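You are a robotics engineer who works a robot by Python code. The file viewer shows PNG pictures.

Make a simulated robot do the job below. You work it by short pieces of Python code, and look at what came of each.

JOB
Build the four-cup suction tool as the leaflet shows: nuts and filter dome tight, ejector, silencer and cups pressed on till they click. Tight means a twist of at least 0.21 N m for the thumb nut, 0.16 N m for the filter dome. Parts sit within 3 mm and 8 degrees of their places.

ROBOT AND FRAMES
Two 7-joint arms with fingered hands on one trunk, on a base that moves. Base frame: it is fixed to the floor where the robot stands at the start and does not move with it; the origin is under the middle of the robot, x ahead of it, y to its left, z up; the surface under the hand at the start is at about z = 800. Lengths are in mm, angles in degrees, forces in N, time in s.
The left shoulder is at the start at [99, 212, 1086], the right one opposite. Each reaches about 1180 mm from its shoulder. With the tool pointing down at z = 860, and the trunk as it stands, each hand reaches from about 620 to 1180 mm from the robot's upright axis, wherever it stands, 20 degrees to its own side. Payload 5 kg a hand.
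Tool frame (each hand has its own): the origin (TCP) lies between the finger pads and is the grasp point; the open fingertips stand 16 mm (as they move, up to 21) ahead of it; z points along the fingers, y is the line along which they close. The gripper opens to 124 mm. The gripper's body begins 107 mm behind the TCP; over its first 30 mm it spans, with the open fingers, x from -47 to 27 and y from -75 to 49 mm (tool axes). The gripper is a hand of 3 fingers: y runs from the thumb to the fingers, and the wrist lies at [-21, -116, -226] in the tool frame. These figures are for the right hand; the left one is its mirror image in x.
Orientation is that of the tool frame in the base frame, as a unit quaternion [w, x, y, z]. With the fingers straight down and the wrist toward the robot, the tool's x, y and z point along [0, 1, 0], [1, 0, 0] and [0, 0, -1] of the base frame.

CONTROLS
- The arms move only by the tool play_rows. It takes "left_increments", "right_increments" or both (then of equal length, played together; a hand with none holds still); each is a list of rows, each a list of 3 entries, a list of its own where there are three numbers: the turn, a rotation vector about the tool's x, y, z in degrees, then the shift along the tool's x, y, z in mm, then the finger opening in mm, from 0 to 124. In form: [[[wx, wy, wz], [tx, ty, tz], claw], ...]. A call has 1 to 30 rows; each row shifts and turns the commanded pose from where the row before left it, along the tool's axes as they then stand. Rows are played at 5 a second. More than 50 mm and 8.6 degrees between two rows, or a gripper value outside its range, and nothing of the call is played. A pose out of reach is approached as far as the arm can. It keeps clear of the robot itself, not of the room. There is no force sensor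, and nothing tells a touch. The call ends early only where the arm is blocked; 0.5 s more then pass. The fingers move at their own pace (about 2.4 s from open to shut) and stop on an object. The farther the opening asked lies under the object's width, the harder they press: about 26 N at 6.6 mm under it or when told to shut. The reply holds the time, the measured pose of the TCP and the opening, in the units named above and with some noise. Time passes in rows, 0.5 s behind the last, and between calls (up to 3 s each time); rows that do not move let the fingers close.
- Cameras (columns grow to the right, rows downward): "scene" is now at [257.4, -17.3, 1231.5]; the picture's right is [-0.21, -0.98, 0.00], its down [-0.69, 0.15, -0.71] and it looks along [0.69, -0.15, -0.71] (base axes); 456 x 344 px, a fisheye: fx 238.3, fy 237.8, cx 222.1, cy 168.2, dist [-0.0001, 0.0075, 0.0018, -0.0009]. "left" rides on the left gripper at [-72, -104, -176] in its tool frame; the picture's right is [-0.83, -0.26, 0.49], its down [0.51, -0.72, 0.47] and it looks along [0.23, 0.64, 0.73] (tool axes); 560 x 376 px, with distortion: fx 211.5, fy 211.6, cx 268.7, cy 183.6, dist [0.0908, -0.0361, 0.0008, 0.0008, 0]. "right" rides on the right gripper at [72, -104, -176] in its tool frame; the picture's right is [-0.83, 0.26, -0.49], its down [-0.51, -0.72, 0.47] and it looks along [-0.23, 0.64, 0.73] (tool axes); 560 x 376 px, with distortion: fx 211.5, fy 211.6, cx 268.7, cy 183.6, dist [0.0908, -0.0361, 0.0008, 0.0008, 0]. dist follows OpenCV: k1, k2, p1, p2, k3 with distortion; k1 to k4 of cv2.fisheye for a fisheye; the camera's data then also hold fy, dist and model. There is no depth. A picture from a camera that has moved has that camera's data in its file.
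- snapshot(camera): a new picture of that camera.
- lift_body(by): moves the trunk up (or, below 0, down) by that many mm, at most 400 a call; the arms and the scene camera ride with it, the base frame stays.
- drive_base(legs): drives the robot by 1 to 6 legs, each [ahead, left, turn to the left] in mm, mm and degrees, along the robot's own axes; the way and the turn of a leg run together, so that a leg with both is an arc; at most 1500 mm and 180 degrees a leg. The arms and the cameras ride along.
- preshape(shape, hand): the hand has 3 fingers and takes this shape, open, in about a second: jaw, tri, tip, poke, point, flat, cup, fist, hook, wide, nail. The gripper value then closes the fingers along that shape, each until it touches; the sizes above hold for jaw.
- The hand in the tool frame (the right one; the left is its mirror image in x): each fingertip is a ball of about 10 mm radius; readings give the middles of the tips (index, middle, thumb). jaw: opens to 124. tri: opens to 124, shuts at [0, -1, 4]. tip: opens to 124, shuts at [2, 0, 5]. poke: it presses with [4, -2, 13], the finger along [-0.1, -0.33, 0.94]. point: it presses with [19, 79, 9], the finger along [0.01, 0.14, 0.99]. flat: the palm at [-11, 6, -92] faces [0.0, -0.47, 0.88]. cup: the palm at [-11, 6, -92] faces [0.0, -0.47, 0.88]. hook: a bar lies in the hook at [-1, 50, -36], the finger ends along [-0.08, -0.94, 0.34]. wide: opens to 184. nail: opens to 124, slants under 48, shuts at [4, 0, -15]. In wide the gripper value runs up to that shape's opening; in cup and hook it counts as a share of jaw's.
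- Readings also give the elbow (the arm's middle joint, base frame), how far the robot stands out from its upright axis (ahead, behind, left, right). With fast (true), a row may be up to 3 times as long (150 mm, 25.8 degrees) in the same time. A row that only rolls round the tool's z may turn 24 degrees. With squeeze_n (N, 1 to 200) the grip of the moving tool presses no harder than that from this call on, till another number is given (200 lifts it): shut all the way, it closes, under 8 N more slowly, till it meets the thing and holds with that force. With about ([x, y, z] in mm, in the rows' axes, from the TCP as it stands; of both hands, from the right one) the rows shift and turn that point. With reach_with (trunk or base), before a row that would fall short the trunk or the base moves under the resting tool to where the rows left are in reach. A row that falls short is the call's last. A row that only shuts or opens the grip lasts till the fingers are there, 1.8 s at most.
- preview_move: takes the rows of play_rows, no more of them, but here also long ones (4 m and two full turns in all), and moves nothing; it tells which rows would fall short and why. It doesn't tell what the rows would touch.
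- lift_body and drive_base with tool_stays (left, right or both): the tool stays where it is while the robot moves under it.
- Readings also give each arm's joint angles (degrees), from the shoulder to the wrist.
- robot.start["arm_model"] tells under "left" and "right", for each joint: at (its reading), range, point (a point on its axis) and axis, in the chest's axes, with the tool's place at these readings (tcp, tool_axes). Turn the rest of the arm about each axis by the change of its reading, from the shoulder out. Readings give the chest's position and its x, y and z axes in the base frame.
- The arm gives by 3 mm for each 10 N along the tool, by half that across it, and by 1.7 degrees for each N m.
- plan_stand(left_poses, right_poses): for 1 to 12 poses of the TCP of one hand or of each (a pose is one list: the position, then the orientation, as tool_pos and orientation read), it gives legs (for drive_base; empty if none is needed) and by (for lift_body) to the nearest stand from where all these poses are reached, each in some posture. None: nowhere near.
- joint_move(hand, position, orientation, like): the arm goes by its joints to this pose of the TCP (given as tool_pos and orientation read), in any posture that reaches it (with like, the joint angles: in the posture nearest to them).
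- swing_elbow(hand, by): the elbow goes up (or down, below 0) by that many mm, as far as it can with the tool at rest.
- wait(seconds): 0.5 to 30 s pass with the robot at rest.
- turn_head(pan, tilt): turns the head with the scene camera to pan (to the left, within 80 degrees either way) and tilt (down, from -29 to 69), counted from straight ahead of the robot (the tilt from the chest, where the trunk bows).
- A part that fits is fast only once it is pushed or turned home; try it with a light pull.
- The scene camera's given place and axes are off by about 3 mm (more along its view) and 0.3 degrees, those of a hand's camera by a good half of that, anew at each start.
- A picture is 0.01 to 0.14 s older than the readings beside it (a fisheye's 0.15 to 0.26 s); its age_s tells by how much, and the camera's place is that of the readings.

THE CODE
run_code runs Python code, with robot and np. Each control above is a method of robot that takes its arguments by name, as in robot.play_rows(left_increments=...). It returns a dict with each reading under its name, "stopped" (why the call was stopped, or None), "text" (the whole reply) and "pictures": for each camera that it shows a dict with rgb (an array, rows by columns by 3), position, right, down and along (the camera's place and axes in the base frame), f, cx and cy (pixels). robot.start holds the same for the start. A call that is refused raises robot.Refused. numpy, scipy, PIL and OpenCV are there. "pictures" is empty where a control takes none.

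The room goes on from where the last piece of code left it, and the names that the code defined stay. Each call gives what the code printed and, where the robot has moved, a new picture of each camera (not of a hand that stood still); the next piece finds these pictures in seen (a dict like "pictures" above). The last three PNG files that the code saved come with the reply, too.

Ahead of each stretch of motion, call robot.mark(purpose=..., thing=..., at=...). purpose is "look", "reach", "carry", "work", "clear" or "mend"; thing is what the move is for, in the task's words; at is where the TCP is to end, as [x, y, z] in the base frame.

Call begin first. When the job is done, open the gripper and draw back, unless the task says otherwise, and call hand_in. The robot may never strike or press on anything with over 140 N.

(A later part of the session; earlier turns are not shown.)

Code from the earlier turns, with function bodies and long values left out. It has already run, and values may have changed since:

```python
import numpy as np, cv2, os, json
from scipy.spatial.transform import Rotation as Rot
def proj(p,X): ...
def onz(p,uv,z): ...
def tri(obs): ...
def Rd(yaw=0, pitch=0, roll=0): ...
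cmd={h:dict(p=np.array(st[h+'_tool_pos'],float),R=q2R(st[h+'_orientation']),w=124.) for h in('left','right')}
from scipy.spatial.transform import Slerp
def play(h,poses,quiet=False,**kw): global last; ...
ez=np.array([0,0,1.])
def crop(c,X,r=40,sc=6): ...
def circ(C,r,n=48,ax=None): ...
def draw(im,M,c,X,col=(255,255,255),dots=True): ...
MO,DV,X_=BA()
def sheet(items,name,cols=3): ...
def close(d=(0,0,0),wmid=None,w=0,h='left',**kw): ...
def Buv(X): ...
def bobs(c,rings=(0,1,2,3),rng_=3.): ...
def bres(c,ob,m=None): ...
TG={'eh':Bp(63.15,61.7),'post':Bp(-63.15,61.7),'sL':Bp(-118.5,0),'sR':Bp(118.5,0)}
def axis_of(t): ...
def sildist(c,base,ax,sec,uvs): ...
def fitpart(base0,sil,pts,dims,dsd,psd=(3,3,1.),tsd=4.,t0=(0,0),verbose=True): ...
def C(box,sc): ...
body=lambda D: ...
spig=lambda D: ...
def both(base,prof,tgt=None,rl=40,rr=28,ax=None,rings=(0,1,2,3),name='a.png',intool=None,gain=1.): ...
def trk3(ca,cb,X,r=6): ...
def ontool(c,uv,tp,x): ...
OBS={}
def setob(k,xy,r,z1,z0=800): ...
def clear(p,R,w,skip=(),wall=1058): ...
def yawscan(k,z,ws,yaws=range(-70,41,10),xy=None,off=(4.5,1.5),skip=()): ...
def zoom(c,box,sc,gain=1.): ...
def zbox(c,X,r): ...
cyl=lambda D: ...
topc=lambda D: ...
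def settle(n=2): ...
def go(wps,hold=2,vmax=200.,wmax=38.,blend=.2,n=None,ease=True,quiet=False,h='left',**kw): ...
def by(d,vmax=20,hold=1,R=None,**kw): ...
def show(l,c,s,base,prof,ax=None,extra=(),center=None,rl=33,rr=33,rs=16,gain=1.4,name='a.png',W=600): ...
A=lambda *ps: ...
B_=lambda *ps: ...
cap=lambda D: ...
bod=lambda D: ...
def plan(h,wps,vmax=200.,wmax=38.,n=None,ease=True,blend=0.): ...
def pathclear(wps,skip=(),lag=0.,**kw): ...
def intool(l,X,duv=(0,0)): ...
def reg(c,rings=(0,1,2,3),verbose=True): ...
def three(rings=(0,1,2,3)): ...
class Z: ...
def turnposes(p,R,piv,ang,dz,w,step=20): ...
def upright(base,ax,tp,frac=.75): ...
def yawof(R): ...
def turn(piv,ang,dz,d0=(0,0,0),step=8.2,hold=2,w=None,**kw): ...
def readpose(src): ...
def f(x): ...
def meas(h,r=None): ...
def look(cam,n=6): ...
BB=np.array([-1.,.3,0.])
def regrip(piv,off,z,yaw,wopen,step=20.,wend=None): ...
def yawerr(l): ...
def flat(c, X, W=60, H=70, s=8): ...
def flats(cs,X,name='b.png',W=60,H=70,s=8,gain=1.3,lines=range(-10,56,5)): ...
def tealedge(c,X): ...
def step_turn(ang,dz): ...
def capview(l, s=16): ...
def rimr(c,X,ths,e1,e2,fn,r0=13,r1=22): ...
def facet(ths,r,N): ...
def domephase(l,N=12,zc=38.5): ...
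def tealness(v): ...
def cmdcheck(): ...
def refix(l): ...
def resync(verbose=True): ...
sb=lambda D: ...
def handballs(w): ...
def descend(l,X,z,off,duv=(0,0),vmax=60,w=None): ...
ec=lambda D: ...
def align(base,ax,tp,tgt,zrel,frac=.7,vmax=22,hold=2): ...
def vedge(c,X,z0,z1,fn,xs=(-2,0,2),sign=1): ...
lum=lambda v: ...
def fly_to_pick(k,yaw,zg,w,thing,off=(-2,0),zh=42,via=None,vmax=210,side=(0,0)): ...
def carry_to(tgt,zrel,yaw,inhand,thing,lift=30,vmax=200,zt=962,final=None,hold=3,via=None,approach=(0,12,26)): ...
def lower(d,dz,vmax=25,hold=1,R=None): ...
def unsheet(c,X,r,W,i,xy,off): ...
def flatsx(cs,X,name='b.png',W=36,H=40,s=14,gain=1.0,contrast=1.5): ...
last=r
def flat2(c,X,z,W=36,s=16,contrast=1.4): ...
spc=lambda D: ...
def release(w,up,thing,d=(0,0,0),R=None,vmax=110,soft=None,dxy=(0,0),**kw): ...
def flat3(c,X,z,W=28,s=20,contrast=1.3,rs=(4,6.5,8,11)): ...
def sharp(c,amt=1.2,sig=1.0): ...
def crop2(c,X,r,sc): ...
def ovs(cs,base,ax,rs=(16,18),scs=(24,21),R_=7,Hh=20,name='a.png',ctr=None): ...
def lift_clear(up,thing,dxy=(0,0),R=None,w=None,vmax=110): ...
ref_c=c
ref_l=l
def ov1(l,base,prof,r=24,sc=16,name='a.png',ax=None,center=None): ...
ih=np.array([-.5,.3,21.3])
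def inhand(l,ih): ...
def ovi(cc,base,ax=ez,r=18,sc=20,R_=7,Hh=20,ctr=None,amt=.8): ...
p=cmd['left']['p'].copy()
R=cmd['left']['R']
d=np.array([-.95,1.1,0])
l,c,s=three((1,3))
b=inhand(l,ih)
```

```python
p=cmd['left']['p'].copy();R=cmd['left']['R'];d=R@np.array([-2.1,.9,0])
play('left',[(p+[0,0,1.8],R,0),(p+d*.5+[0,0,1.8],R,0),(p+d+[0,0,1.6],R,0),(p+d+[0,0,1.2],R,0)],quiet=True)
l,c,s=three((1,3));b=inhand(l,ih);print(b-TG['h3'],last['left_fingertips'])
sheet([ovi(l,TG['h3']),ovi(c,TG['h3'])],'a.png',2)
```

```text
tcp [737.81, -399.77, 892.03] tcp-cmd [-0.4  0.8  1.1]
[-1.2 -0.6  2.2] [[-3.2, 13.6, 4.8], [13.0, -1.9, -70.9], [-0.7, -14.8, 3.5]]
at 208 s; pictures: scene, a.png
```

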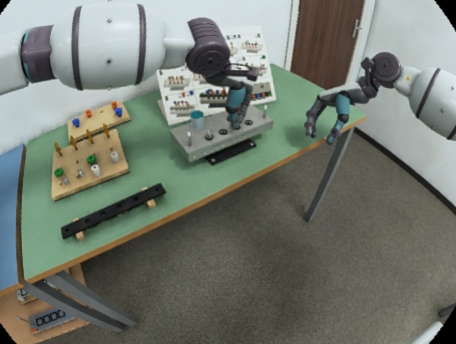

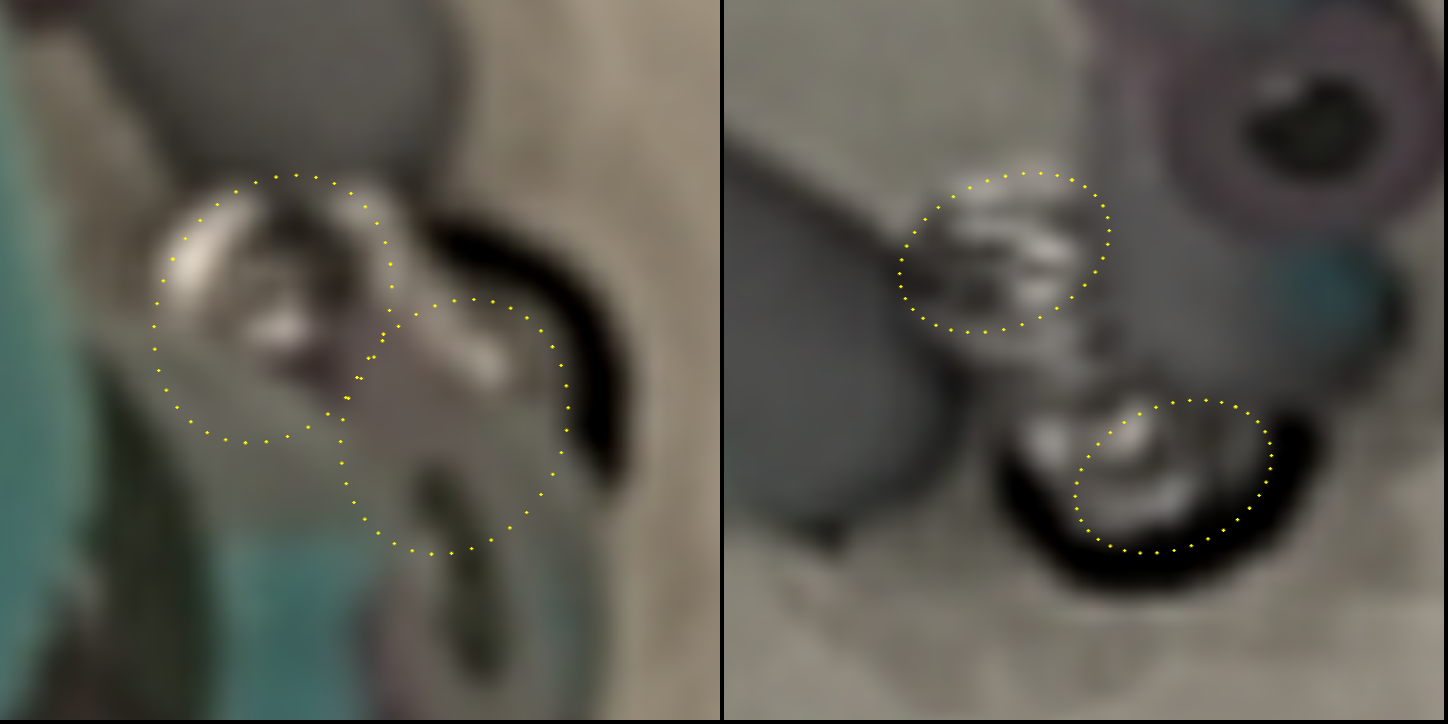

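```python
p=cmd['left']['p']+[0,0,.8];R=cmd['left']['R']
play('left',[(p,R,14),(p,R,24)],quiet=True);resync()
l,c,s=three((1,3));print(l['tp'][0]-TG['h3'],last['left_fingertips'])
sheet([ovi(l,TG['h3']),ovi(c,TG['h3'])],'a.png',2)
```

```text
resync [-0.3  0.6 -0. ] spread [[-0.9, 0.5, -0.4], [0.6, -0.3, 0.8], [0.3, -0.2, -0.4]] rot [0.21, 0.1, -0.2]
tcp [737.59, -399.55, 892.38] tcp-cmd [-0.3  0.5  0.7]
[-1.3  0.2 23.9] [[-1.9, 23.2, 4.6], [11.9, -5.4, -57.2], [0.0, -23.0, 2.6]]
at 210 s; pictures: scene, left, a.png
```

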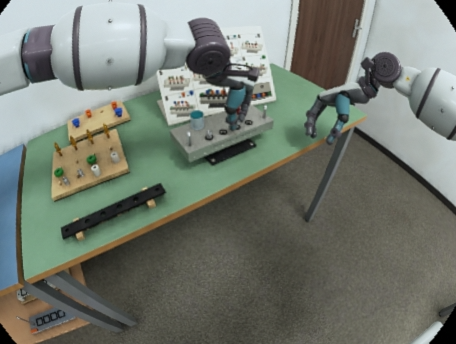

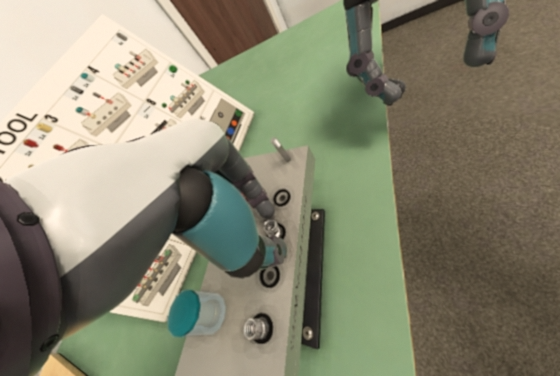

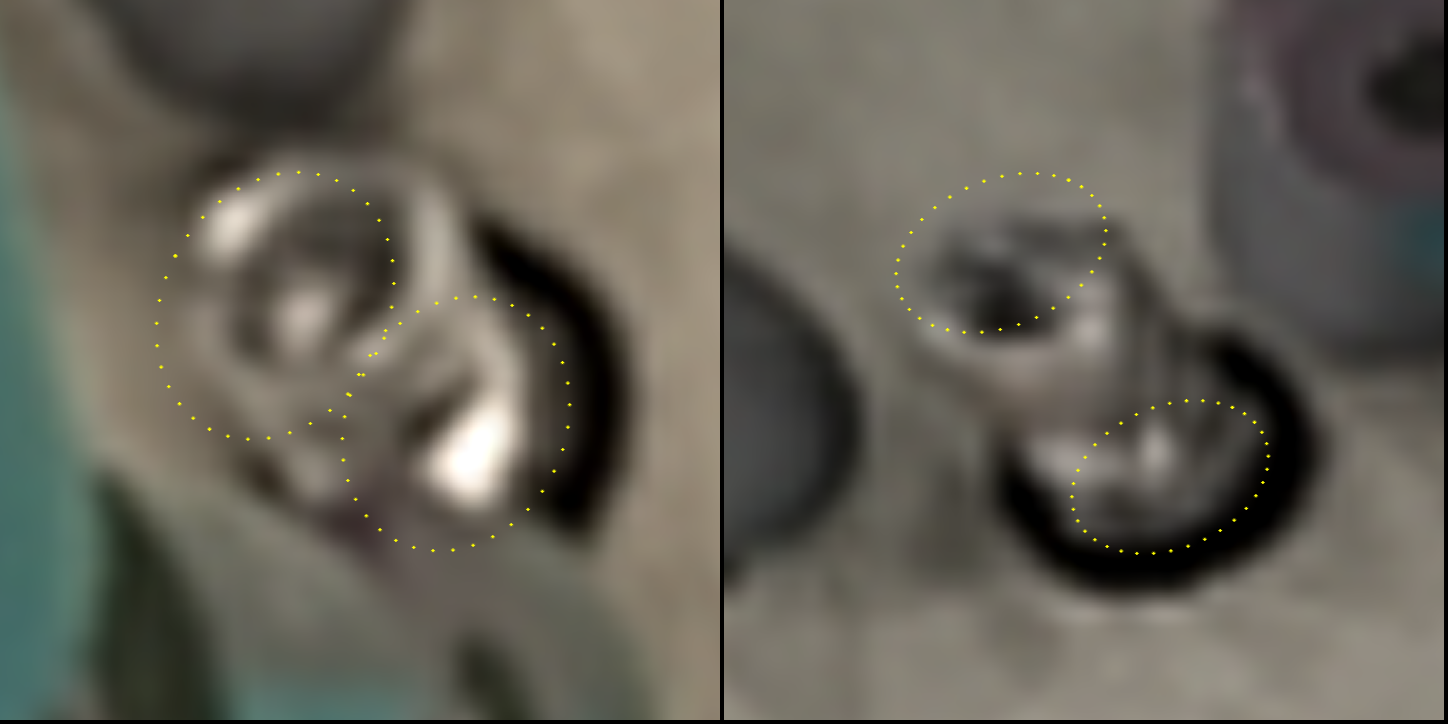

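```python
l=reg(look('left',24),(1,3),False);c=reg(look('right',24),(1,3),False)
def unclick(cc,ctr,r,sc,uv):
    im,M=crop(cc,ctr,r,sc);return (np.array(uv,float)-M[:,2])/sc
ctr=TG['h3']+[0,0,10]
T_,e=tri([(l,unclick(l,ctr,18,20,(325,272))),(c,unclick(c,ctr,18,20,(1015-724,280)))]);print(T_-TG['h3'],e)
b0=TG['h3']+[.5,1.3,1.6];ax=(T_-b0)/np.linalg.norm(T_-b0)
sheet([ovi(l,b0,ax,ctr=ctr),ovi(c,b0,ax,ctr=ctr)],'a.png',2)
def ringov(cc,k,r=14,sc=24,H=3,ri=8,ro=10.5,d=(0,0,0),amt=.6):
    b=TG[k]+d;im,M=crop(sharp(cc,amt),b,r,sc);im=np.clip(255*(im/255.)**(1/1.6),0,255).astype(np.uint8)
    draw(im,M,cc,circ(b,ro,40),(0,255,255));draw(im,M,cc,circ(b,ri,40),(0,255,255));draw(im,M,cc,circ(b+ez*H,ro,40),(255,255,0));draw(im,M,cc,circ(b+ez*H,ri,40),(255,255,0));draw(im,M,cc,circ(b,4,20),(255,0,0))
    return im
sheet([ringov(c,'h4'),ringov(l,'h4'),ringov(ref_c,'h2'),ringov(ref_l,'h2')],'b.png',2)
```

```text
[-1.7 -2.5 19.9] [0.17, 0.14]
at 210 s; pictures: a.png, b.png
```

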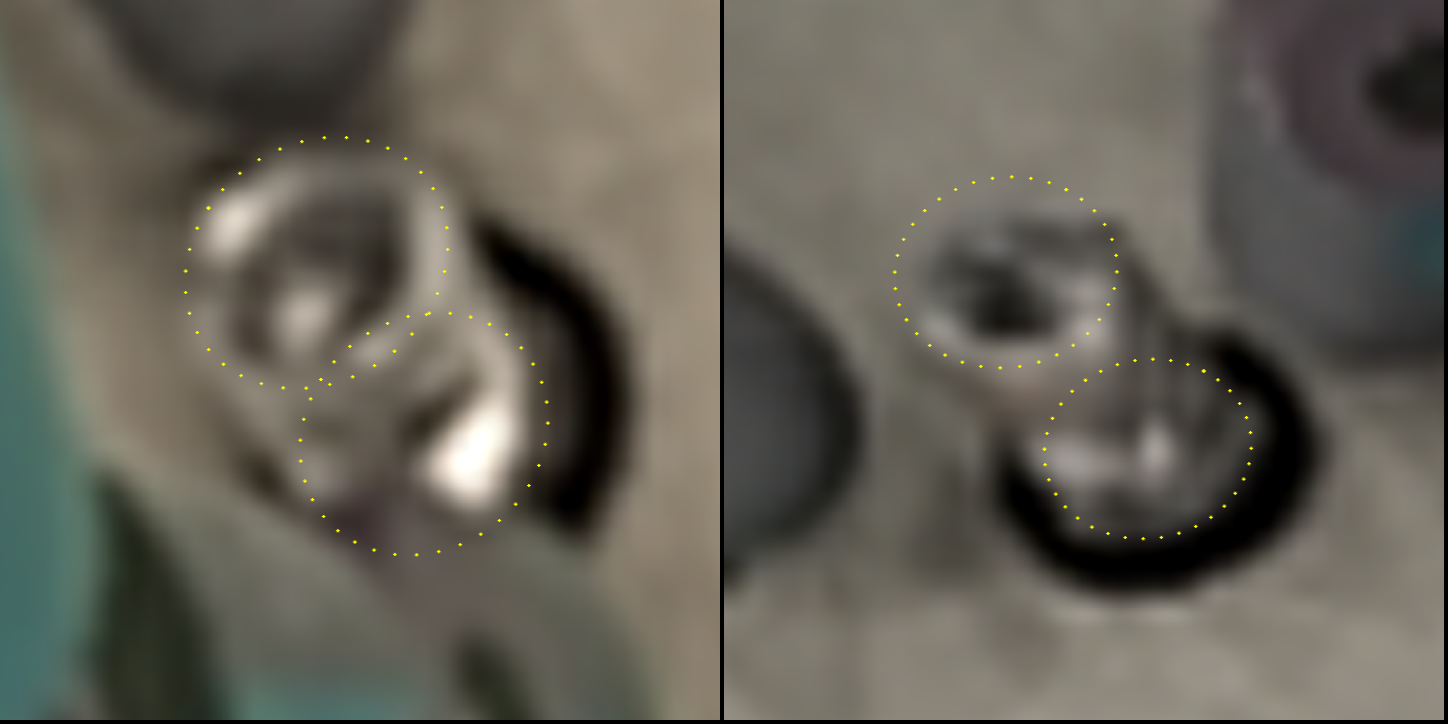

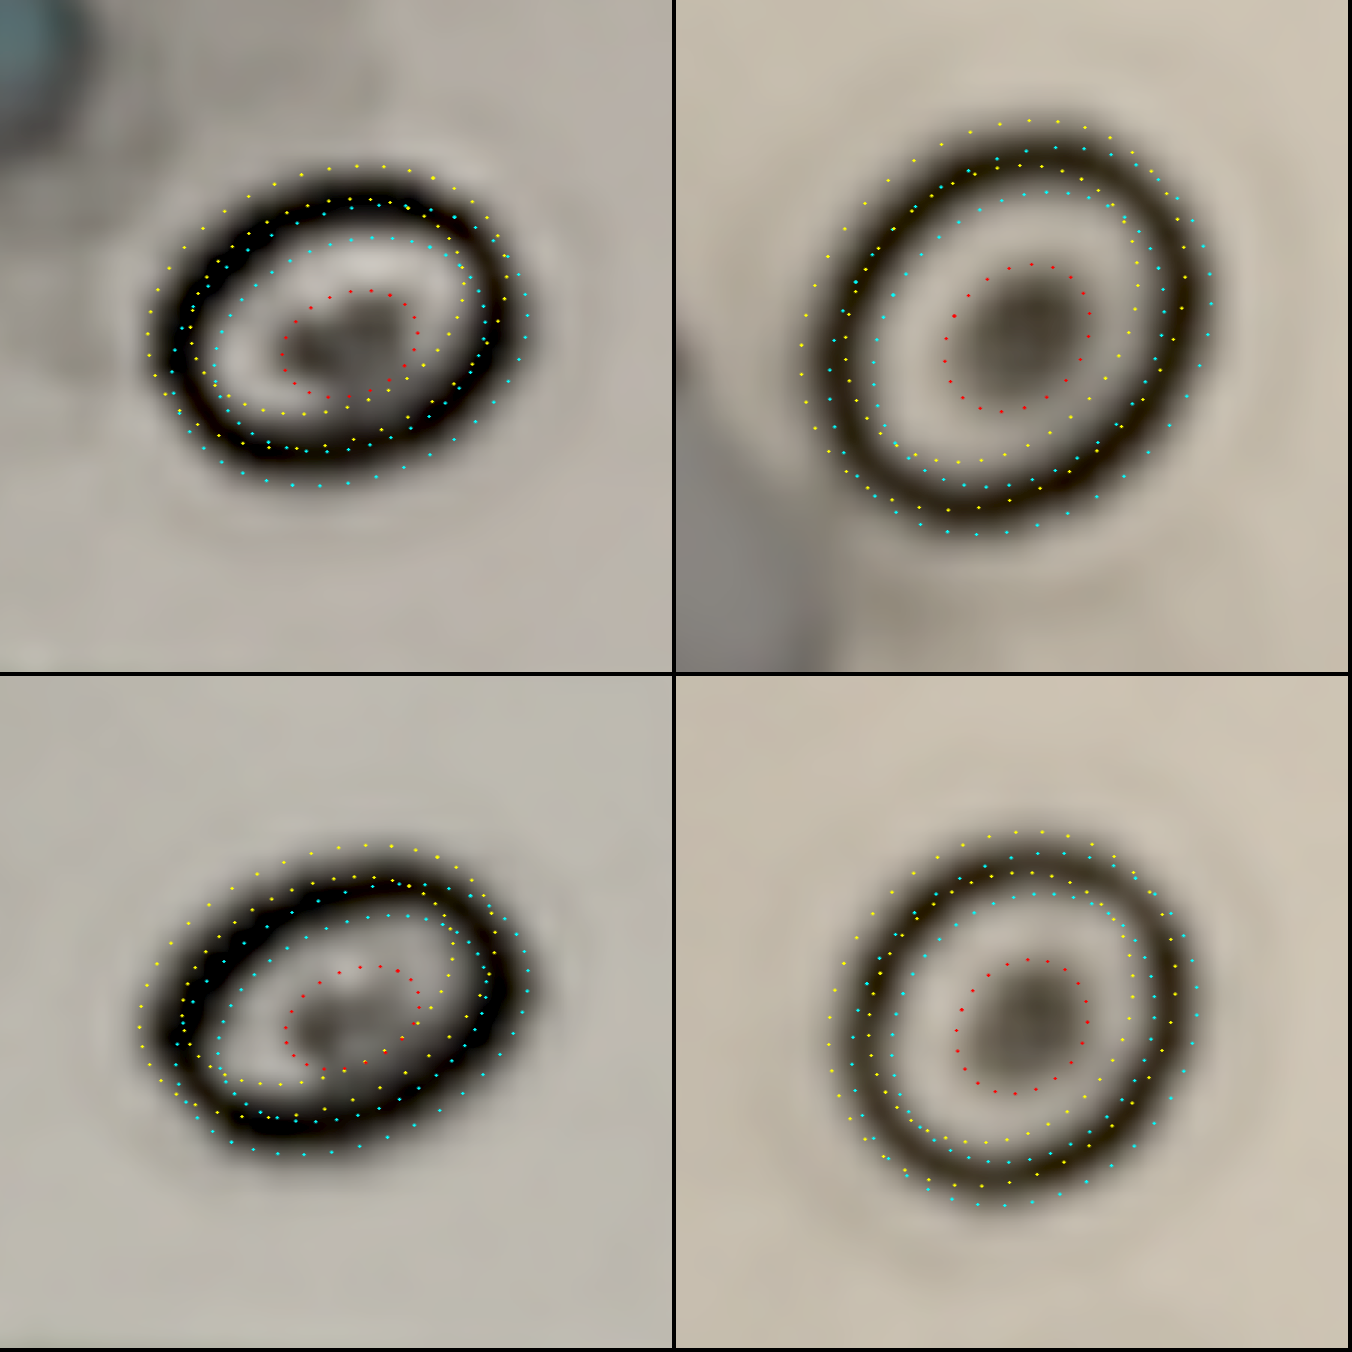

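```python
robot.mark(purpose='mend',thing='spring in the third ring',at=(TG['h3']+[-2,-4,23]).round().tolist())
close(d=(.8,-1.8,-.8),wmid=19,squeeze_n=8)
l,c,s=three((1,3));print(l['tp'][0]-TG['h3'])
sheet([ovi(l,b0,ax,ctr=ctr),ovi(c,b0,ax,ctr=ctr)],'a.png',2)
```

```text
t=211.4 closed pos [ 738.5 -402.7  890. ] bias [-0.3 -0.9 -0.9] w 10.2 tips [[-3.1, 13.3, 4.7], [12.9, -4.2, -64.3], [-0.3, -16.2, 3.5]] None
tcp [738.43, -402.02, 891.11] tcp-cmd [-0.3 -0.2  0.2]
[-0.4 -2.3 22.6]
at 211 s; pictures: scene, left, a.png
```

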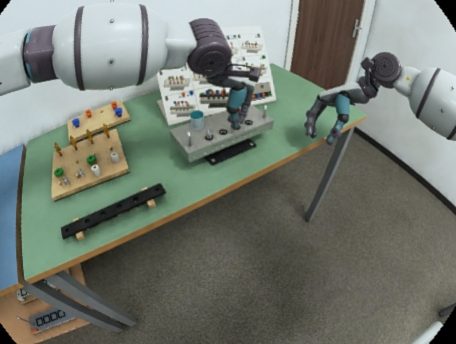

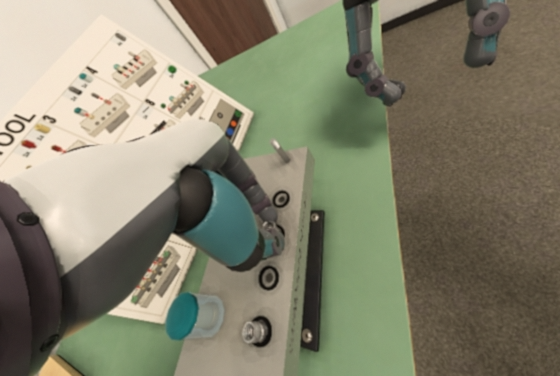

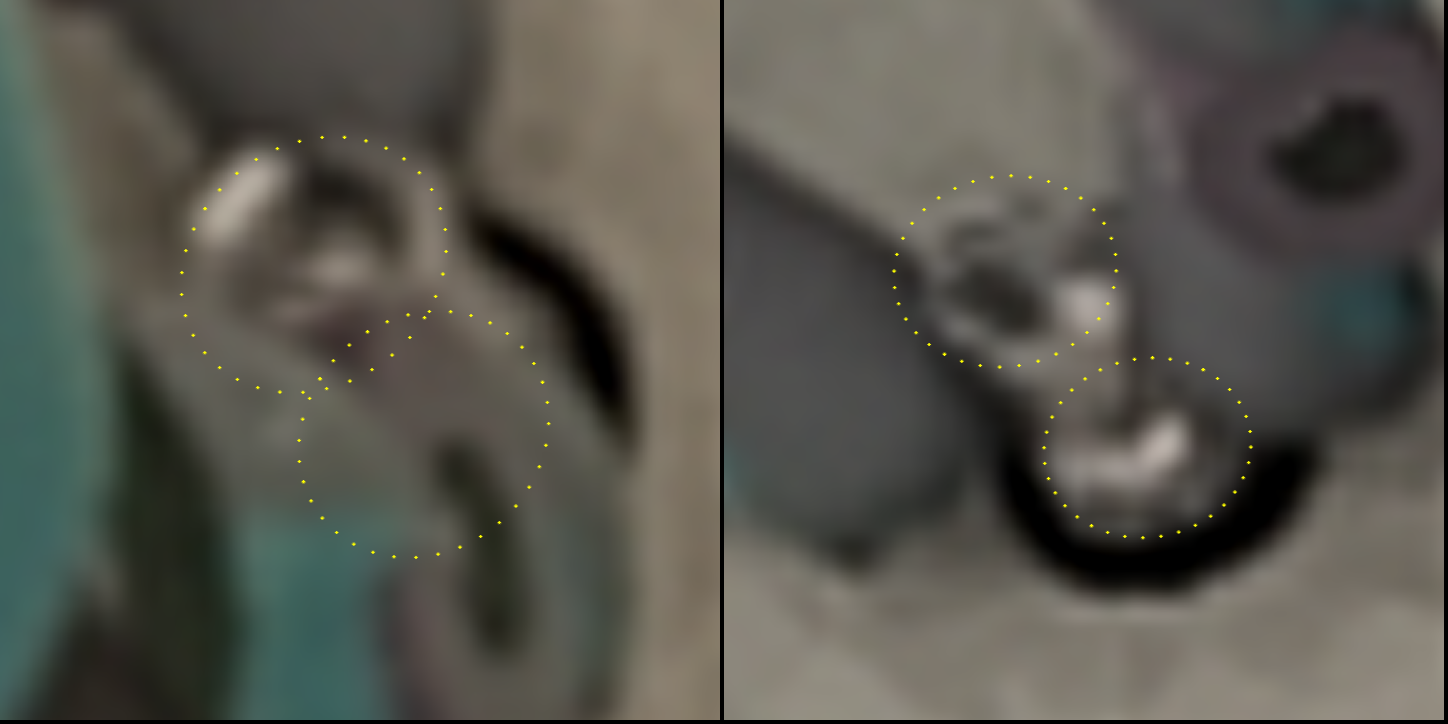

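```python
by((-1.8,-2.2,.6),vmax=8,hold=1)
l,c,s=three((1,3));print(l['tp'][0]-TG['h3'])
sheet([ovi(l,b0+[-1.7,-2.3,.3],ax,ctr=ctr),ovi(c,b0+[-1.7,-2.3,.3],ax,ctr=ctr)],'a.png',2)
```

```text
t=212.9 rows 5 pos [ 738.  -404.7  891.7] read-cmd [ 1.  -0.7  0.2] rot [0.21, 0.1, -0.2] w 9.6 None J [141, 19, -105, 99, 75, -50, 49]
tcp [736.84, -403.9, 891.51] tcp-cmd [-0.1  0.1  0. ]
[-2.  -4.2 23. ]
at 213 s; pictures: scene, a.png
```

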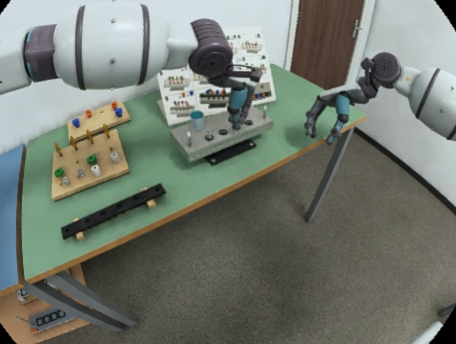

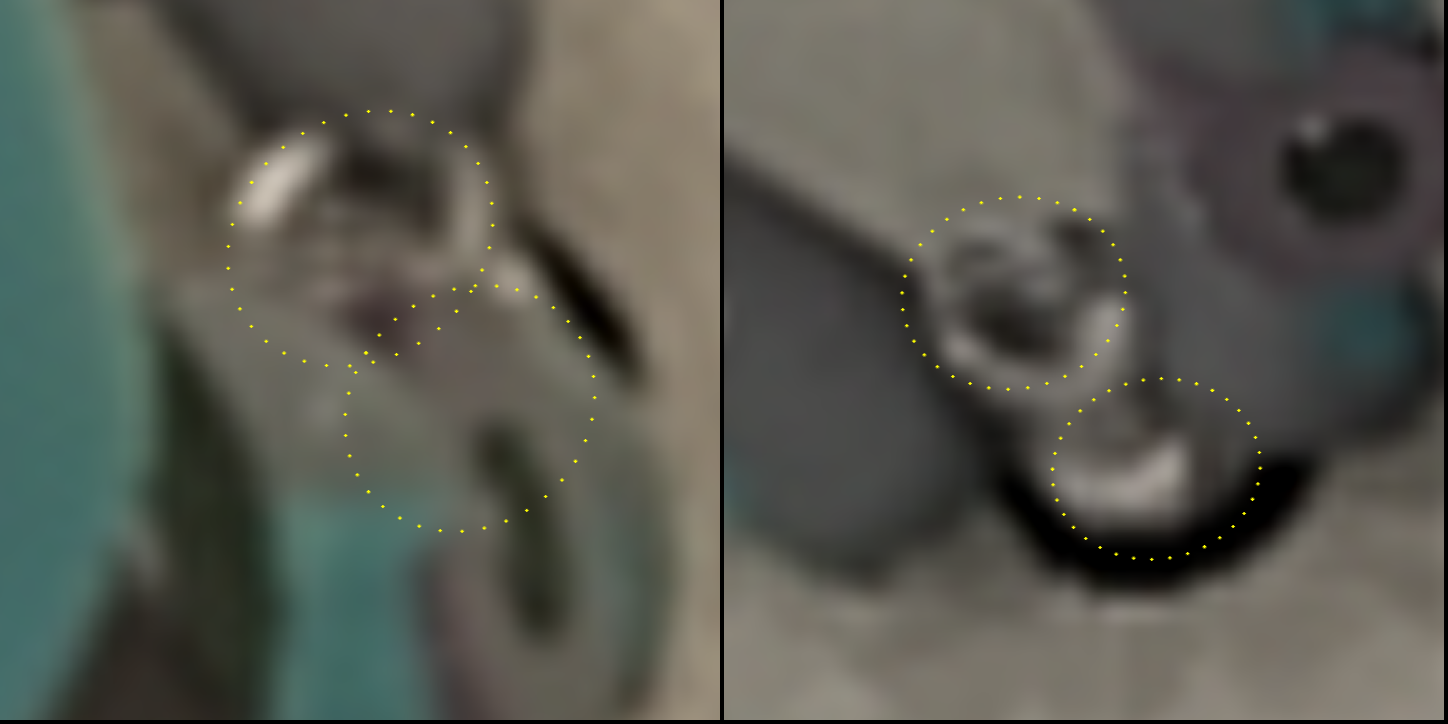

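```python
p=cmd['left']['p'];R=cmd['left']['R']
play('left',[(p,R,14),(p,R,24)],quiet=True);resync()
l,c,s=three((1,3));print(l['tp'][0]-TG['h3'],last['left_fingertips'])
sheet([ovi(l,TG['h3']),ovi(c,TG['h3'])],'a.png',2)
```

```text
resync [-0.1 -0.6 -0.4] spread [[0.2, -0.5, 0.0], [0.1, 0.4, 0.2], [-0.3, 0.1, -0.3]] rot [0.1, 0.05, -0.2]
tcp [737.03, -403.84, 891.72] tcp-cmd [0.2 0.8 0.6]
[-1.8 -4.1 23.2] [[-1.5, 21.6, 4.7], [12.0, -3.7, -60.1], [0.3, -22.7, 2.4]]
at 214 s; pictures: scene, left, a.png
```

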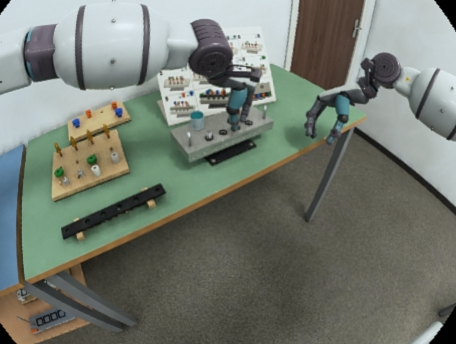

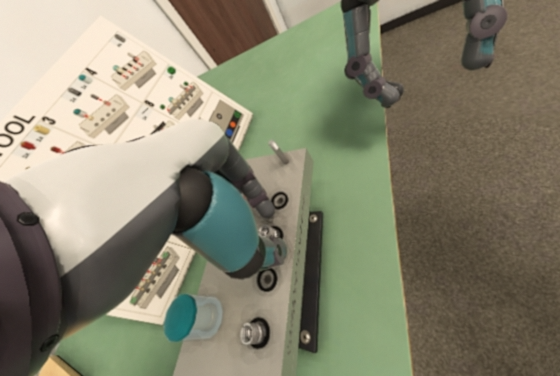

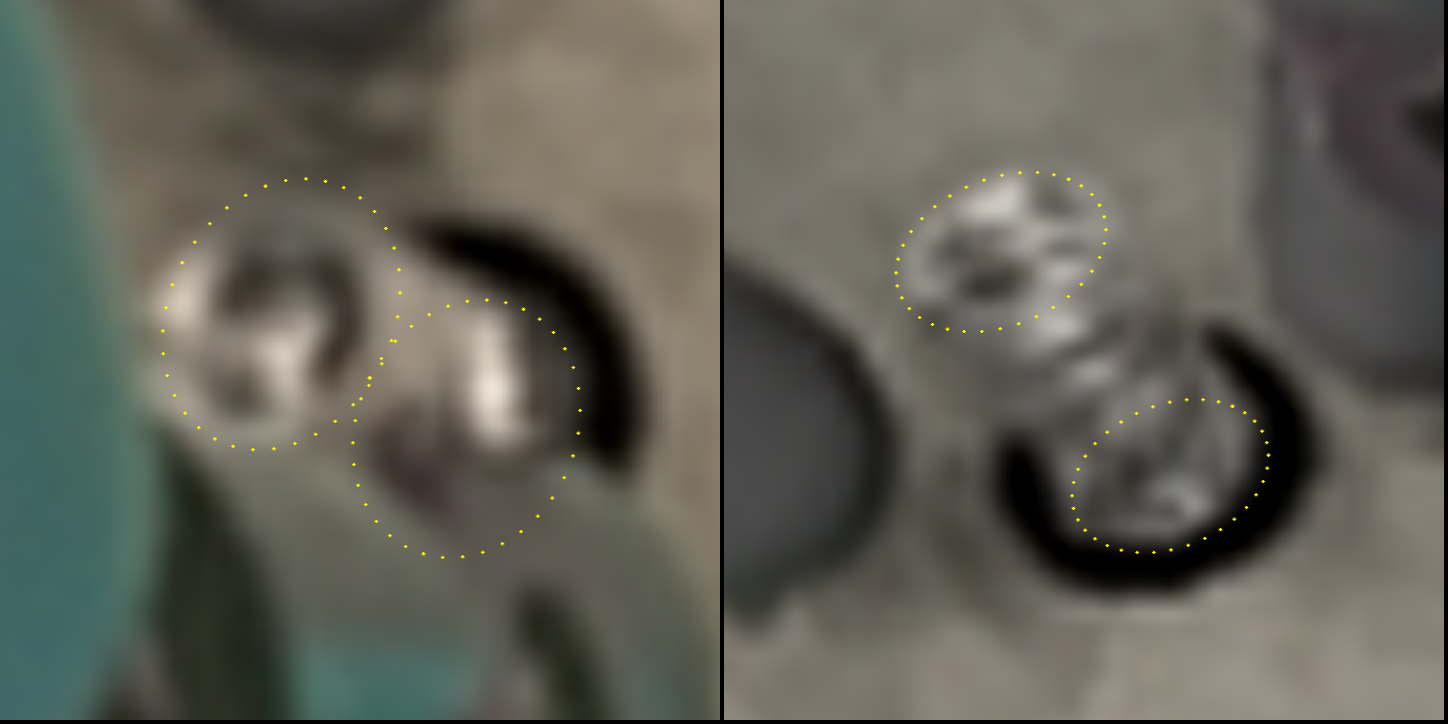

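```python
lift_clear(40,'spring in the third ring',dxy=(0,4))
setob('h3',TG['h3'],7.5,889)
fly_to_pick('sp_d',-9,839.8,26,'spring',off=(-1,-.5),via=(700,-170,955))
l=look('left')
print(l['tp'][0],intool(l,np.r_[X_['sp_d'][:2],838]))
ov1(l,np.r_[X_['sp_d'][:2],818],[(7,0),(7,20)])
```

```text
t=215.7 rows 5 pos [ 737.6 -401.3  930.6] read-cmd [ 0.8 -0.6 -0.5] rot [0.15, -0.06, -0.2] w 25.6 None J [144, 20, -103, 99, 79, -52, 47]
path clearance (20.4, 'sL', [718.0, -285.0, 943.0])
t=219.2 rows 17 pos [676.4  76.6 880.5] read-cmd [ 1.1 -0.4 -1. ] rot [0.09, 0.07, -0.24] w 26.2 None J [149, 72, -114, 122, 68, -57, 48]
[676.9  77.2 880.5] [-1.2 -3.1 42.5]
at 219 s; pictures: scene, left, a.png
```

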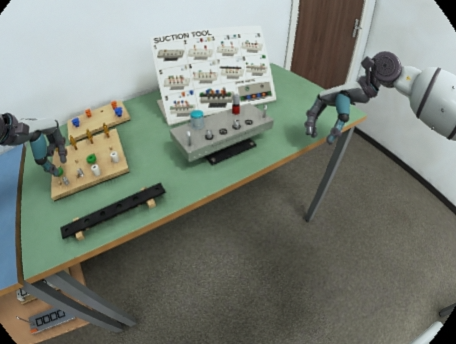

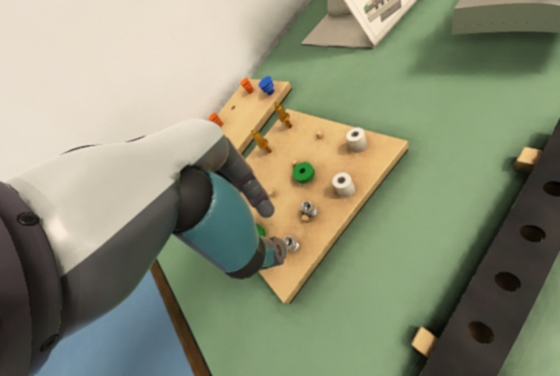

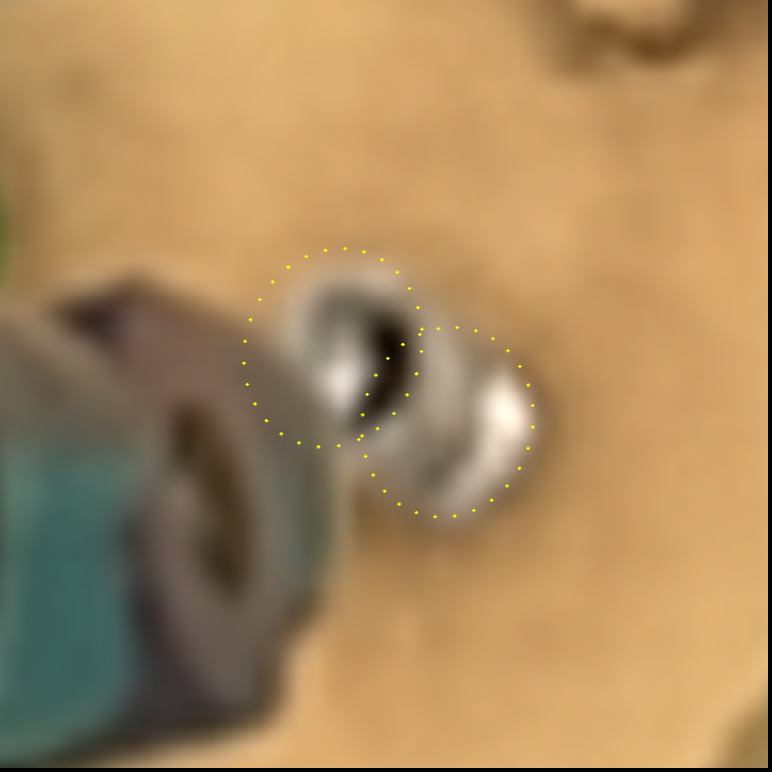

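```python
Xs=onz(l,proj(l,np.r_[X_['sp_d'][:2],828])+[1.15,.5],827);print(Xs)
descend(l,Xs,839.0,(-1,-.5),w=23)
l=look('left');print(l['tp'][0],intool(l,Xs))
ov1(l,np.r_[Xs[:2],817.5],[(7,0),(7,19.5)])
```

```text
[672.8  75.9 827. ]
part in tool [-2.  -3.9 53.5] shift [-3.5 -0.5  0. ] -41.5
t=220.8 rows 7 pos [672.6  76.6 838.5] read-cmd [ 0.8  0.1 -1.5] rot [0.09, 0.07, -0.24] w 20.7 None J [146, 72, -116, 123, 63, -54, 51]
[673.1  77.2 838.6] [-1.4 -0.1 11.6]
at 221 s; pictures: scene, left, a.png
```

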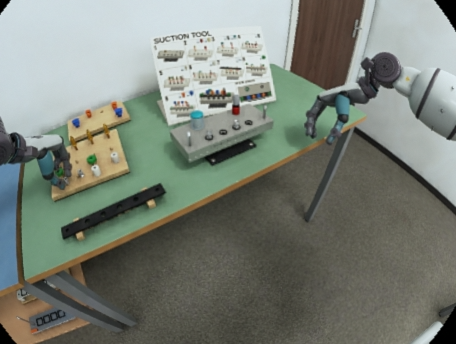

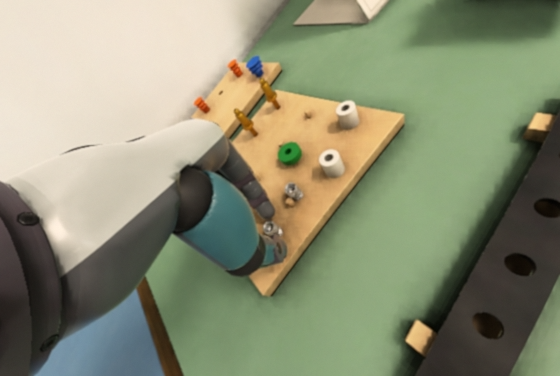

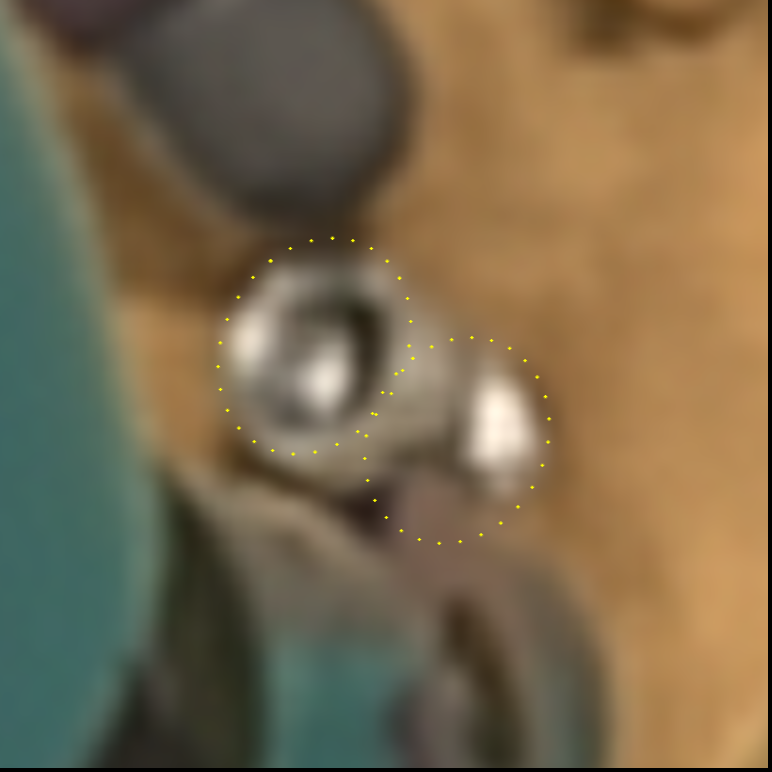

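```python
close(squeeze_n=9)
l=look('left');print(l['tp'][0],intool(l,Xs))
ov1(l,np.r_[Xs[:2],817.5],[(7,0),(7,19.5)])
def carry_R(foot,Rf,ih,thing,lift=30,vmax=200,zt=955,hold=2,via=None,approach=(0,10,28),end=None,vert=14,skip=(),minclear=2):
    p0=cmd['left']['p'].copy();R0_=cmd['left']['R'];hv=foot-Rf@ih-BB
    sl=Slerp([0,1],Rot.from_matrix([R0_,Rf]));Ri=lambda t:sl(t).as_matrix()
    mid=np.array([(p0[0]+hv[0])/2,-170,zt]) if via is None else np.array(via,float)
    top=hv+approach;top[2]=max(top[2],zt-14)
    up=p0+[0,0,lift+34]+(mid-p0)*[.06,.06,0]
    wps=[(p0+[0,0,lift],None,None,90),(up,Ri(.05)),(mid,Ri(.6)),(top,Rf),(hv+[0,0,vert],None,None,120),(hv,None,None,60)]
    w=cmd['left']['w'];cmd['left']['w']=last['left_width'];pc=pathclear(wps,skip=skip,vmax=vmax,blend=.15);cmd['left']['w']=w;print('path clearance',pc);assert pc[0]>minclear
    robot.mark(purpose='carry',thing=thing,at=(hv-[0,0,foot[2]-(868.5 if end is None else end)]).round().tolist())
    return go(wps,vmax=vmax,blend=.15,hold=hold)
for y in(-45,-40,-35,-30,-25):
    Rf=Rd(y,0,13);print(y,clear(TG['h4']+[0,0,2]-Rf@ih,Rf,24))
```

```text
t=222.1 closed pos [672.5  76.5 838.7] bias [ 0.7 -0.  -1.3] w 8.1 tips [[-2.9, 14.4, 4.4], [12.1, -3.9, -61.7], [-0.3, -15.2, 2.7]] None
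[673.   77.2 838.8] [-1.3 -0.  11.8]
-45 (-1.5, 'sR')
-40 (1.7, 'sR')
-35 (5.5, 'sR')
-30 (9.3, 'sR')
-25 (13.2, 'sR')
at 222 s; pictures: scene, left, a.png
```

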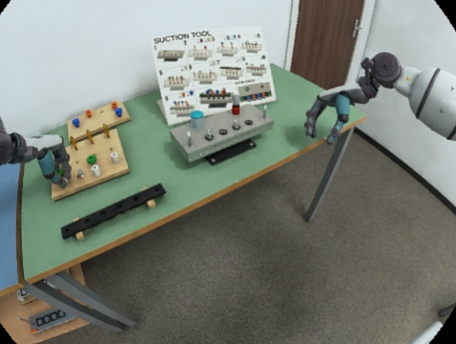

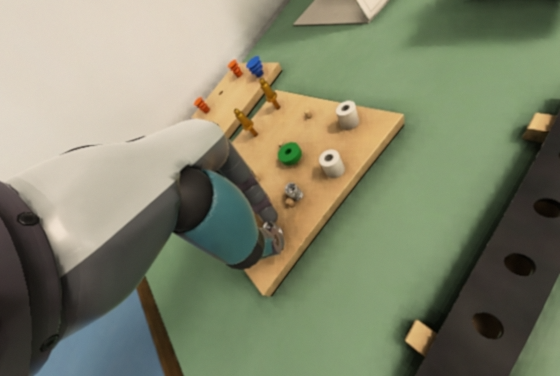

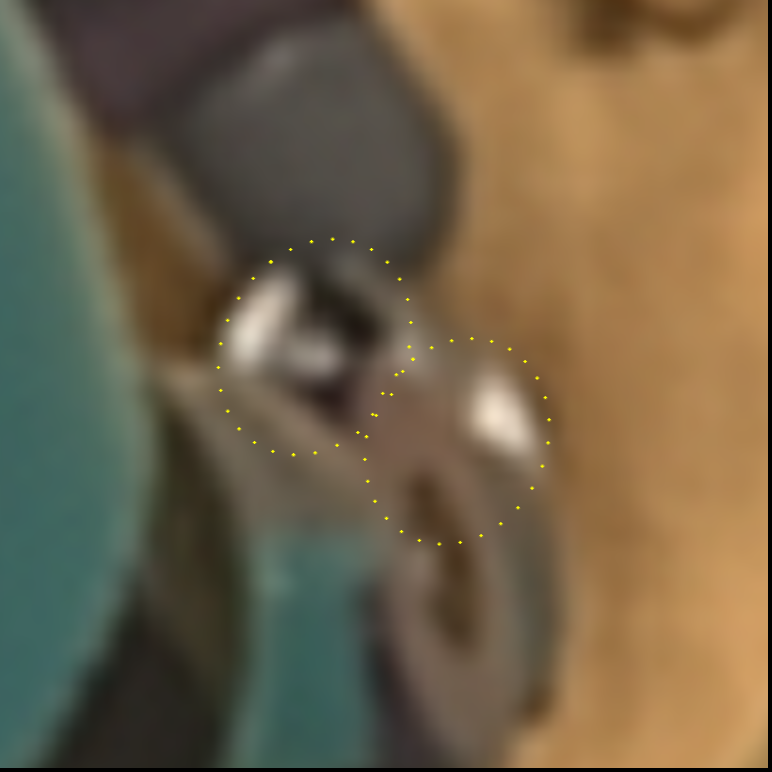

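```python
del OBS['sp_d']
ih=np.array([-1.6,-.3,21.4]);yw=-22;ex=Rd(yw)[:,0];ey=Rd(yw)[:,1]
Rf=Rd(yw,0,13);print(clear(TG['h4']+[0,0,2]-Rf@ih-2*ex,Rf,24))
carry_R(TG['h4']+1.3*ex+[0,0,7],Rf,ih,'spring',via=(715,-170,955),approach=(-4,12,28))
l,c,s=three((1,));b=inhand(l,ih);ax=-l['tp'][1][:,2];print(b-TG['h4'],(b-TG['h4'])@Rd(yw))
sheet([ovi(l,b,ax,Hh=19.5),ovi(c,b,ax,Hh=19.5)],'a.png',2)
```

```text
(14.8, 'sR')
path clearance (13.7, 'pg_d', [672.0, 77.0, 844.0])
t=226.7 rows 22 pos [ 753.6 -440.   897.8] read-cmd [-0.8  1.3  1.1] rot [-0.01, -0.01, -0.24] w 8.5 None J [144, 6, -107, 93, 67, -69, 68]
tcp [753.37, -440.25, 897.92] tcp-cmd [-1.   1.   1.2]
[0.5 1.9 8.2] [ 2.  -0.3 -8.2]
at 227 s; pictures: scene, left, a.png
```

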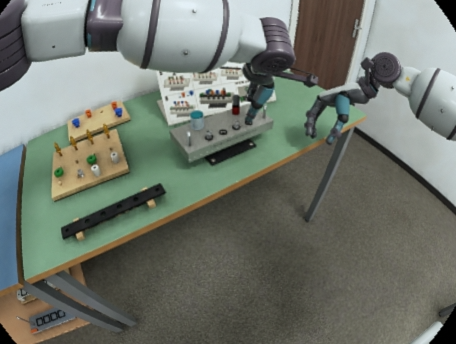

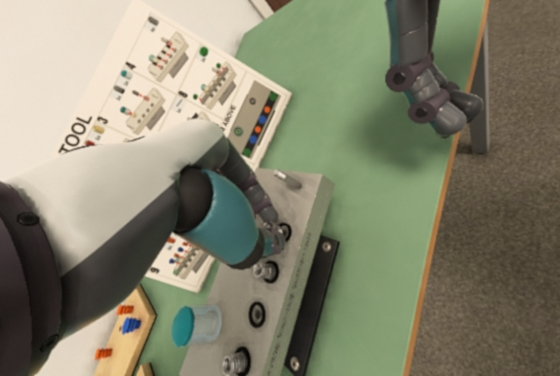

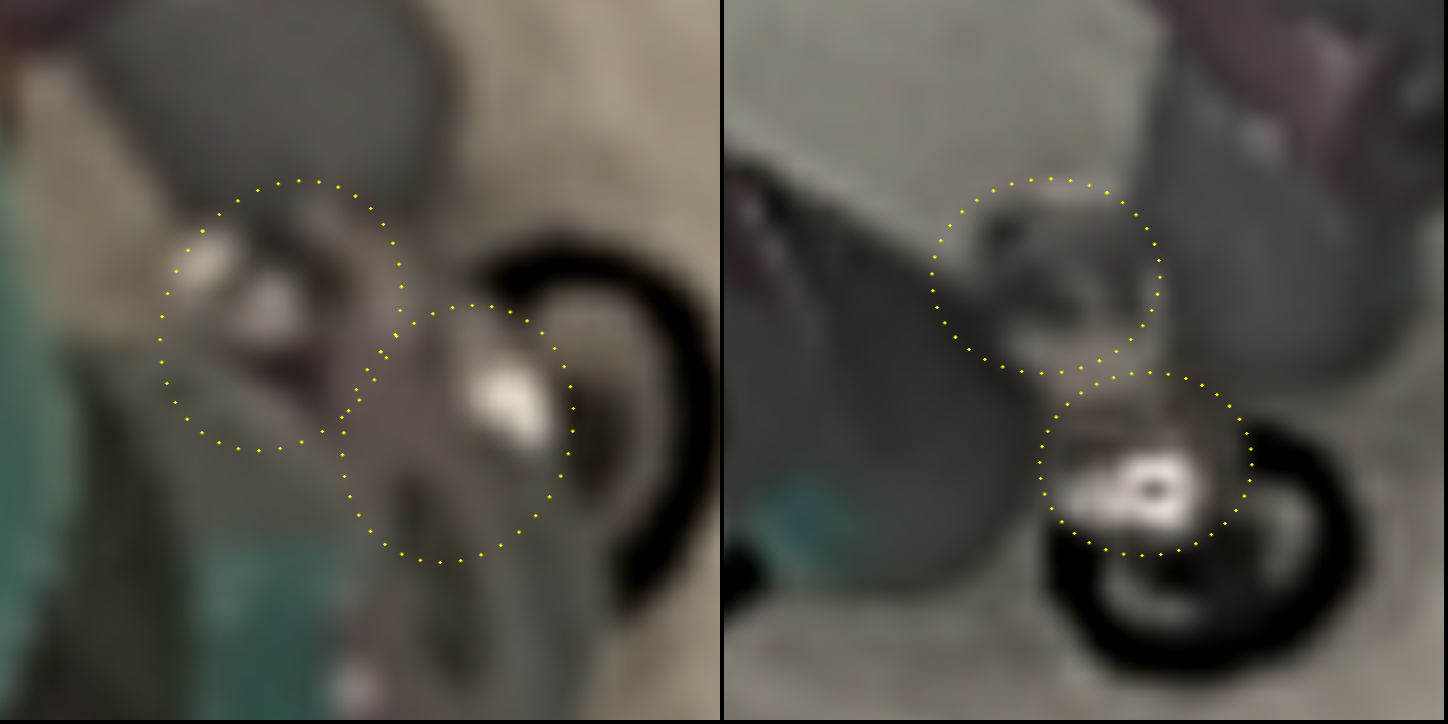

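```python
p=cmd['left']['p'].copy();d1=-1.0*ex+.3*ey+[0,0,-5.7];d2=d1-2.3*ex+[0,0,-.2]
go([(p+d1,None,None,14),(p+d2,None,None,7)],blend=.03,hold=1)
l,c,s=three((1,));b=inhand(l,ih);ax=-l['tp'][1][:,2];print(b-TG['h4'],(b-TG['h4'])@Rd(yw))
sheet([ovi(l,b,ax,Hh=19.5),ovi(c,b,ax,Hh=19.5)],'a.png',2)
```

```text
t=228.2 rows 7 pos [ 753.1 -443.9  891.9] read-cmd [-0.3  0.6  1.1] rot [-0.01, -0.01, -0.24] w 8.7 None J [144, 6, -107, 93, 67, -69, 68]
tcp [752.56, -442.98, 891.87] tcp-cmd [-0.8  1.5  1. ]
[-0.3 -0.8  2.1] [-0.8  0.  -2.1]
at 228 s; pictures: scene, left, a.png
```

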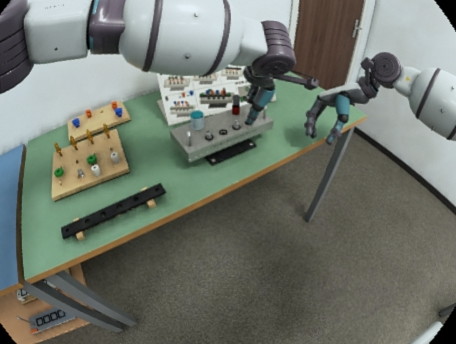

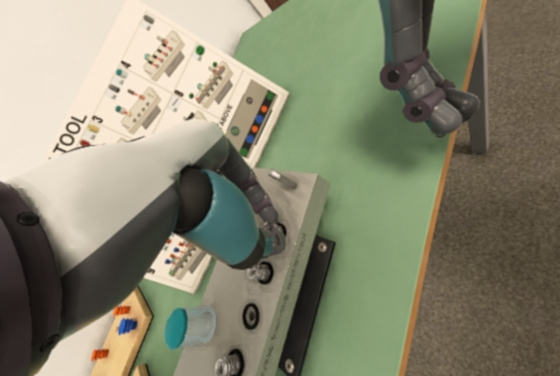

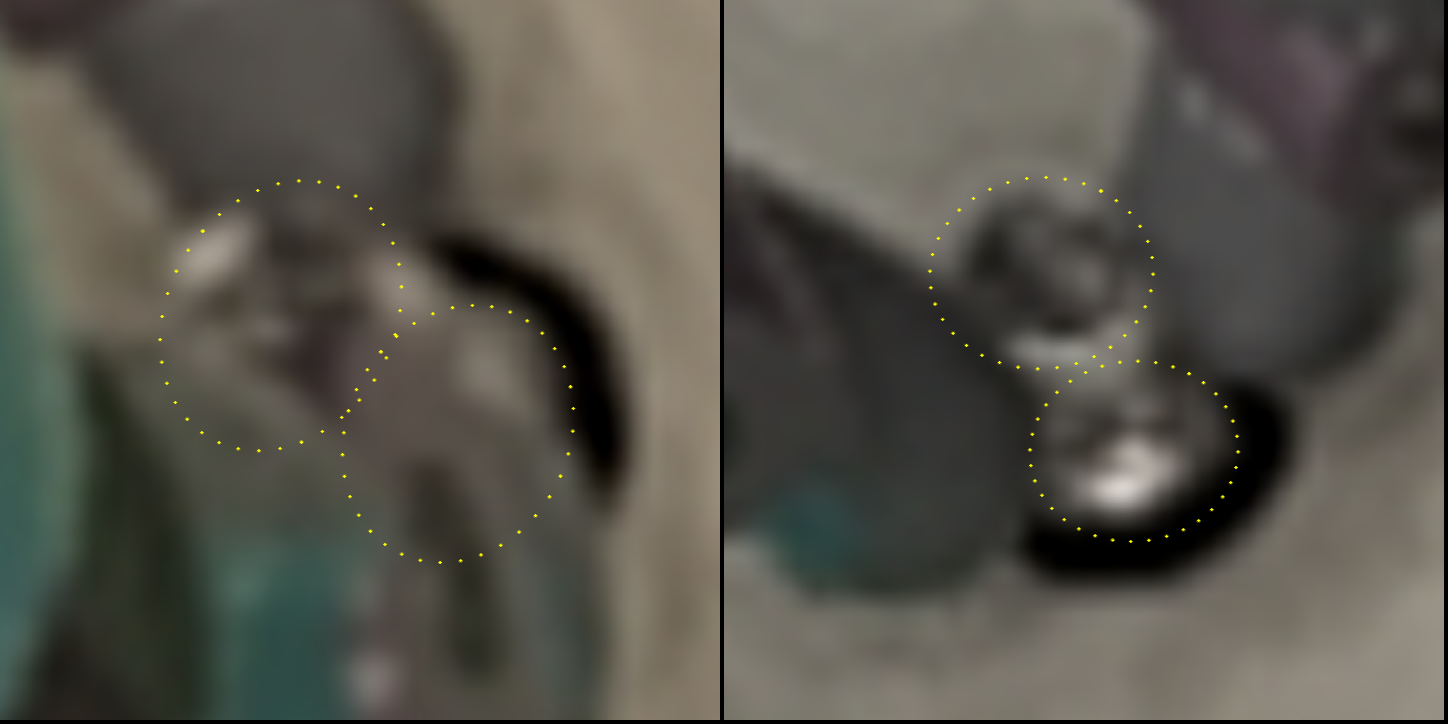

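```python
p=cmd['left']['p']-.8*ex;R=cmd['left']['R']
robot.mark(purpose='clear',thing='spring in the fourth ring',at=(p+[0,0,40]).round().tolist())
play('left',[(p,R,0),(p,R,0),(p,R,14),(p,R,24)],quiet=True);resync()
l,c,s=three((1,));print(l['tp'][0]-TG['h4'],last['left_fingertips'])
sheet([ovi(l,TG['h4'],Hh=19.5),ovi(c,TG['h4'],Hh=19.5)],'a.png',2)
```

```text
resync [-0.3  0.6  0.3] spread [[-0.3, 0.1, 0.4], [0.2, 0.1, -1.1], [0.1, -0.2, 0.7]] rot [-0.01, -0.01, -0.24]
tcp [752.15, -444.32, 890.81] tcp-cmd [-0.7  0.3 -0.3]
[-1.7 -5.3 22.3] [[-2.4, 22.4, 5.2], [11.9, -3.8, -59.2], [-0.2, -23.1, 4.5]]
at 230 s; pictures: scene, left, a.png
```

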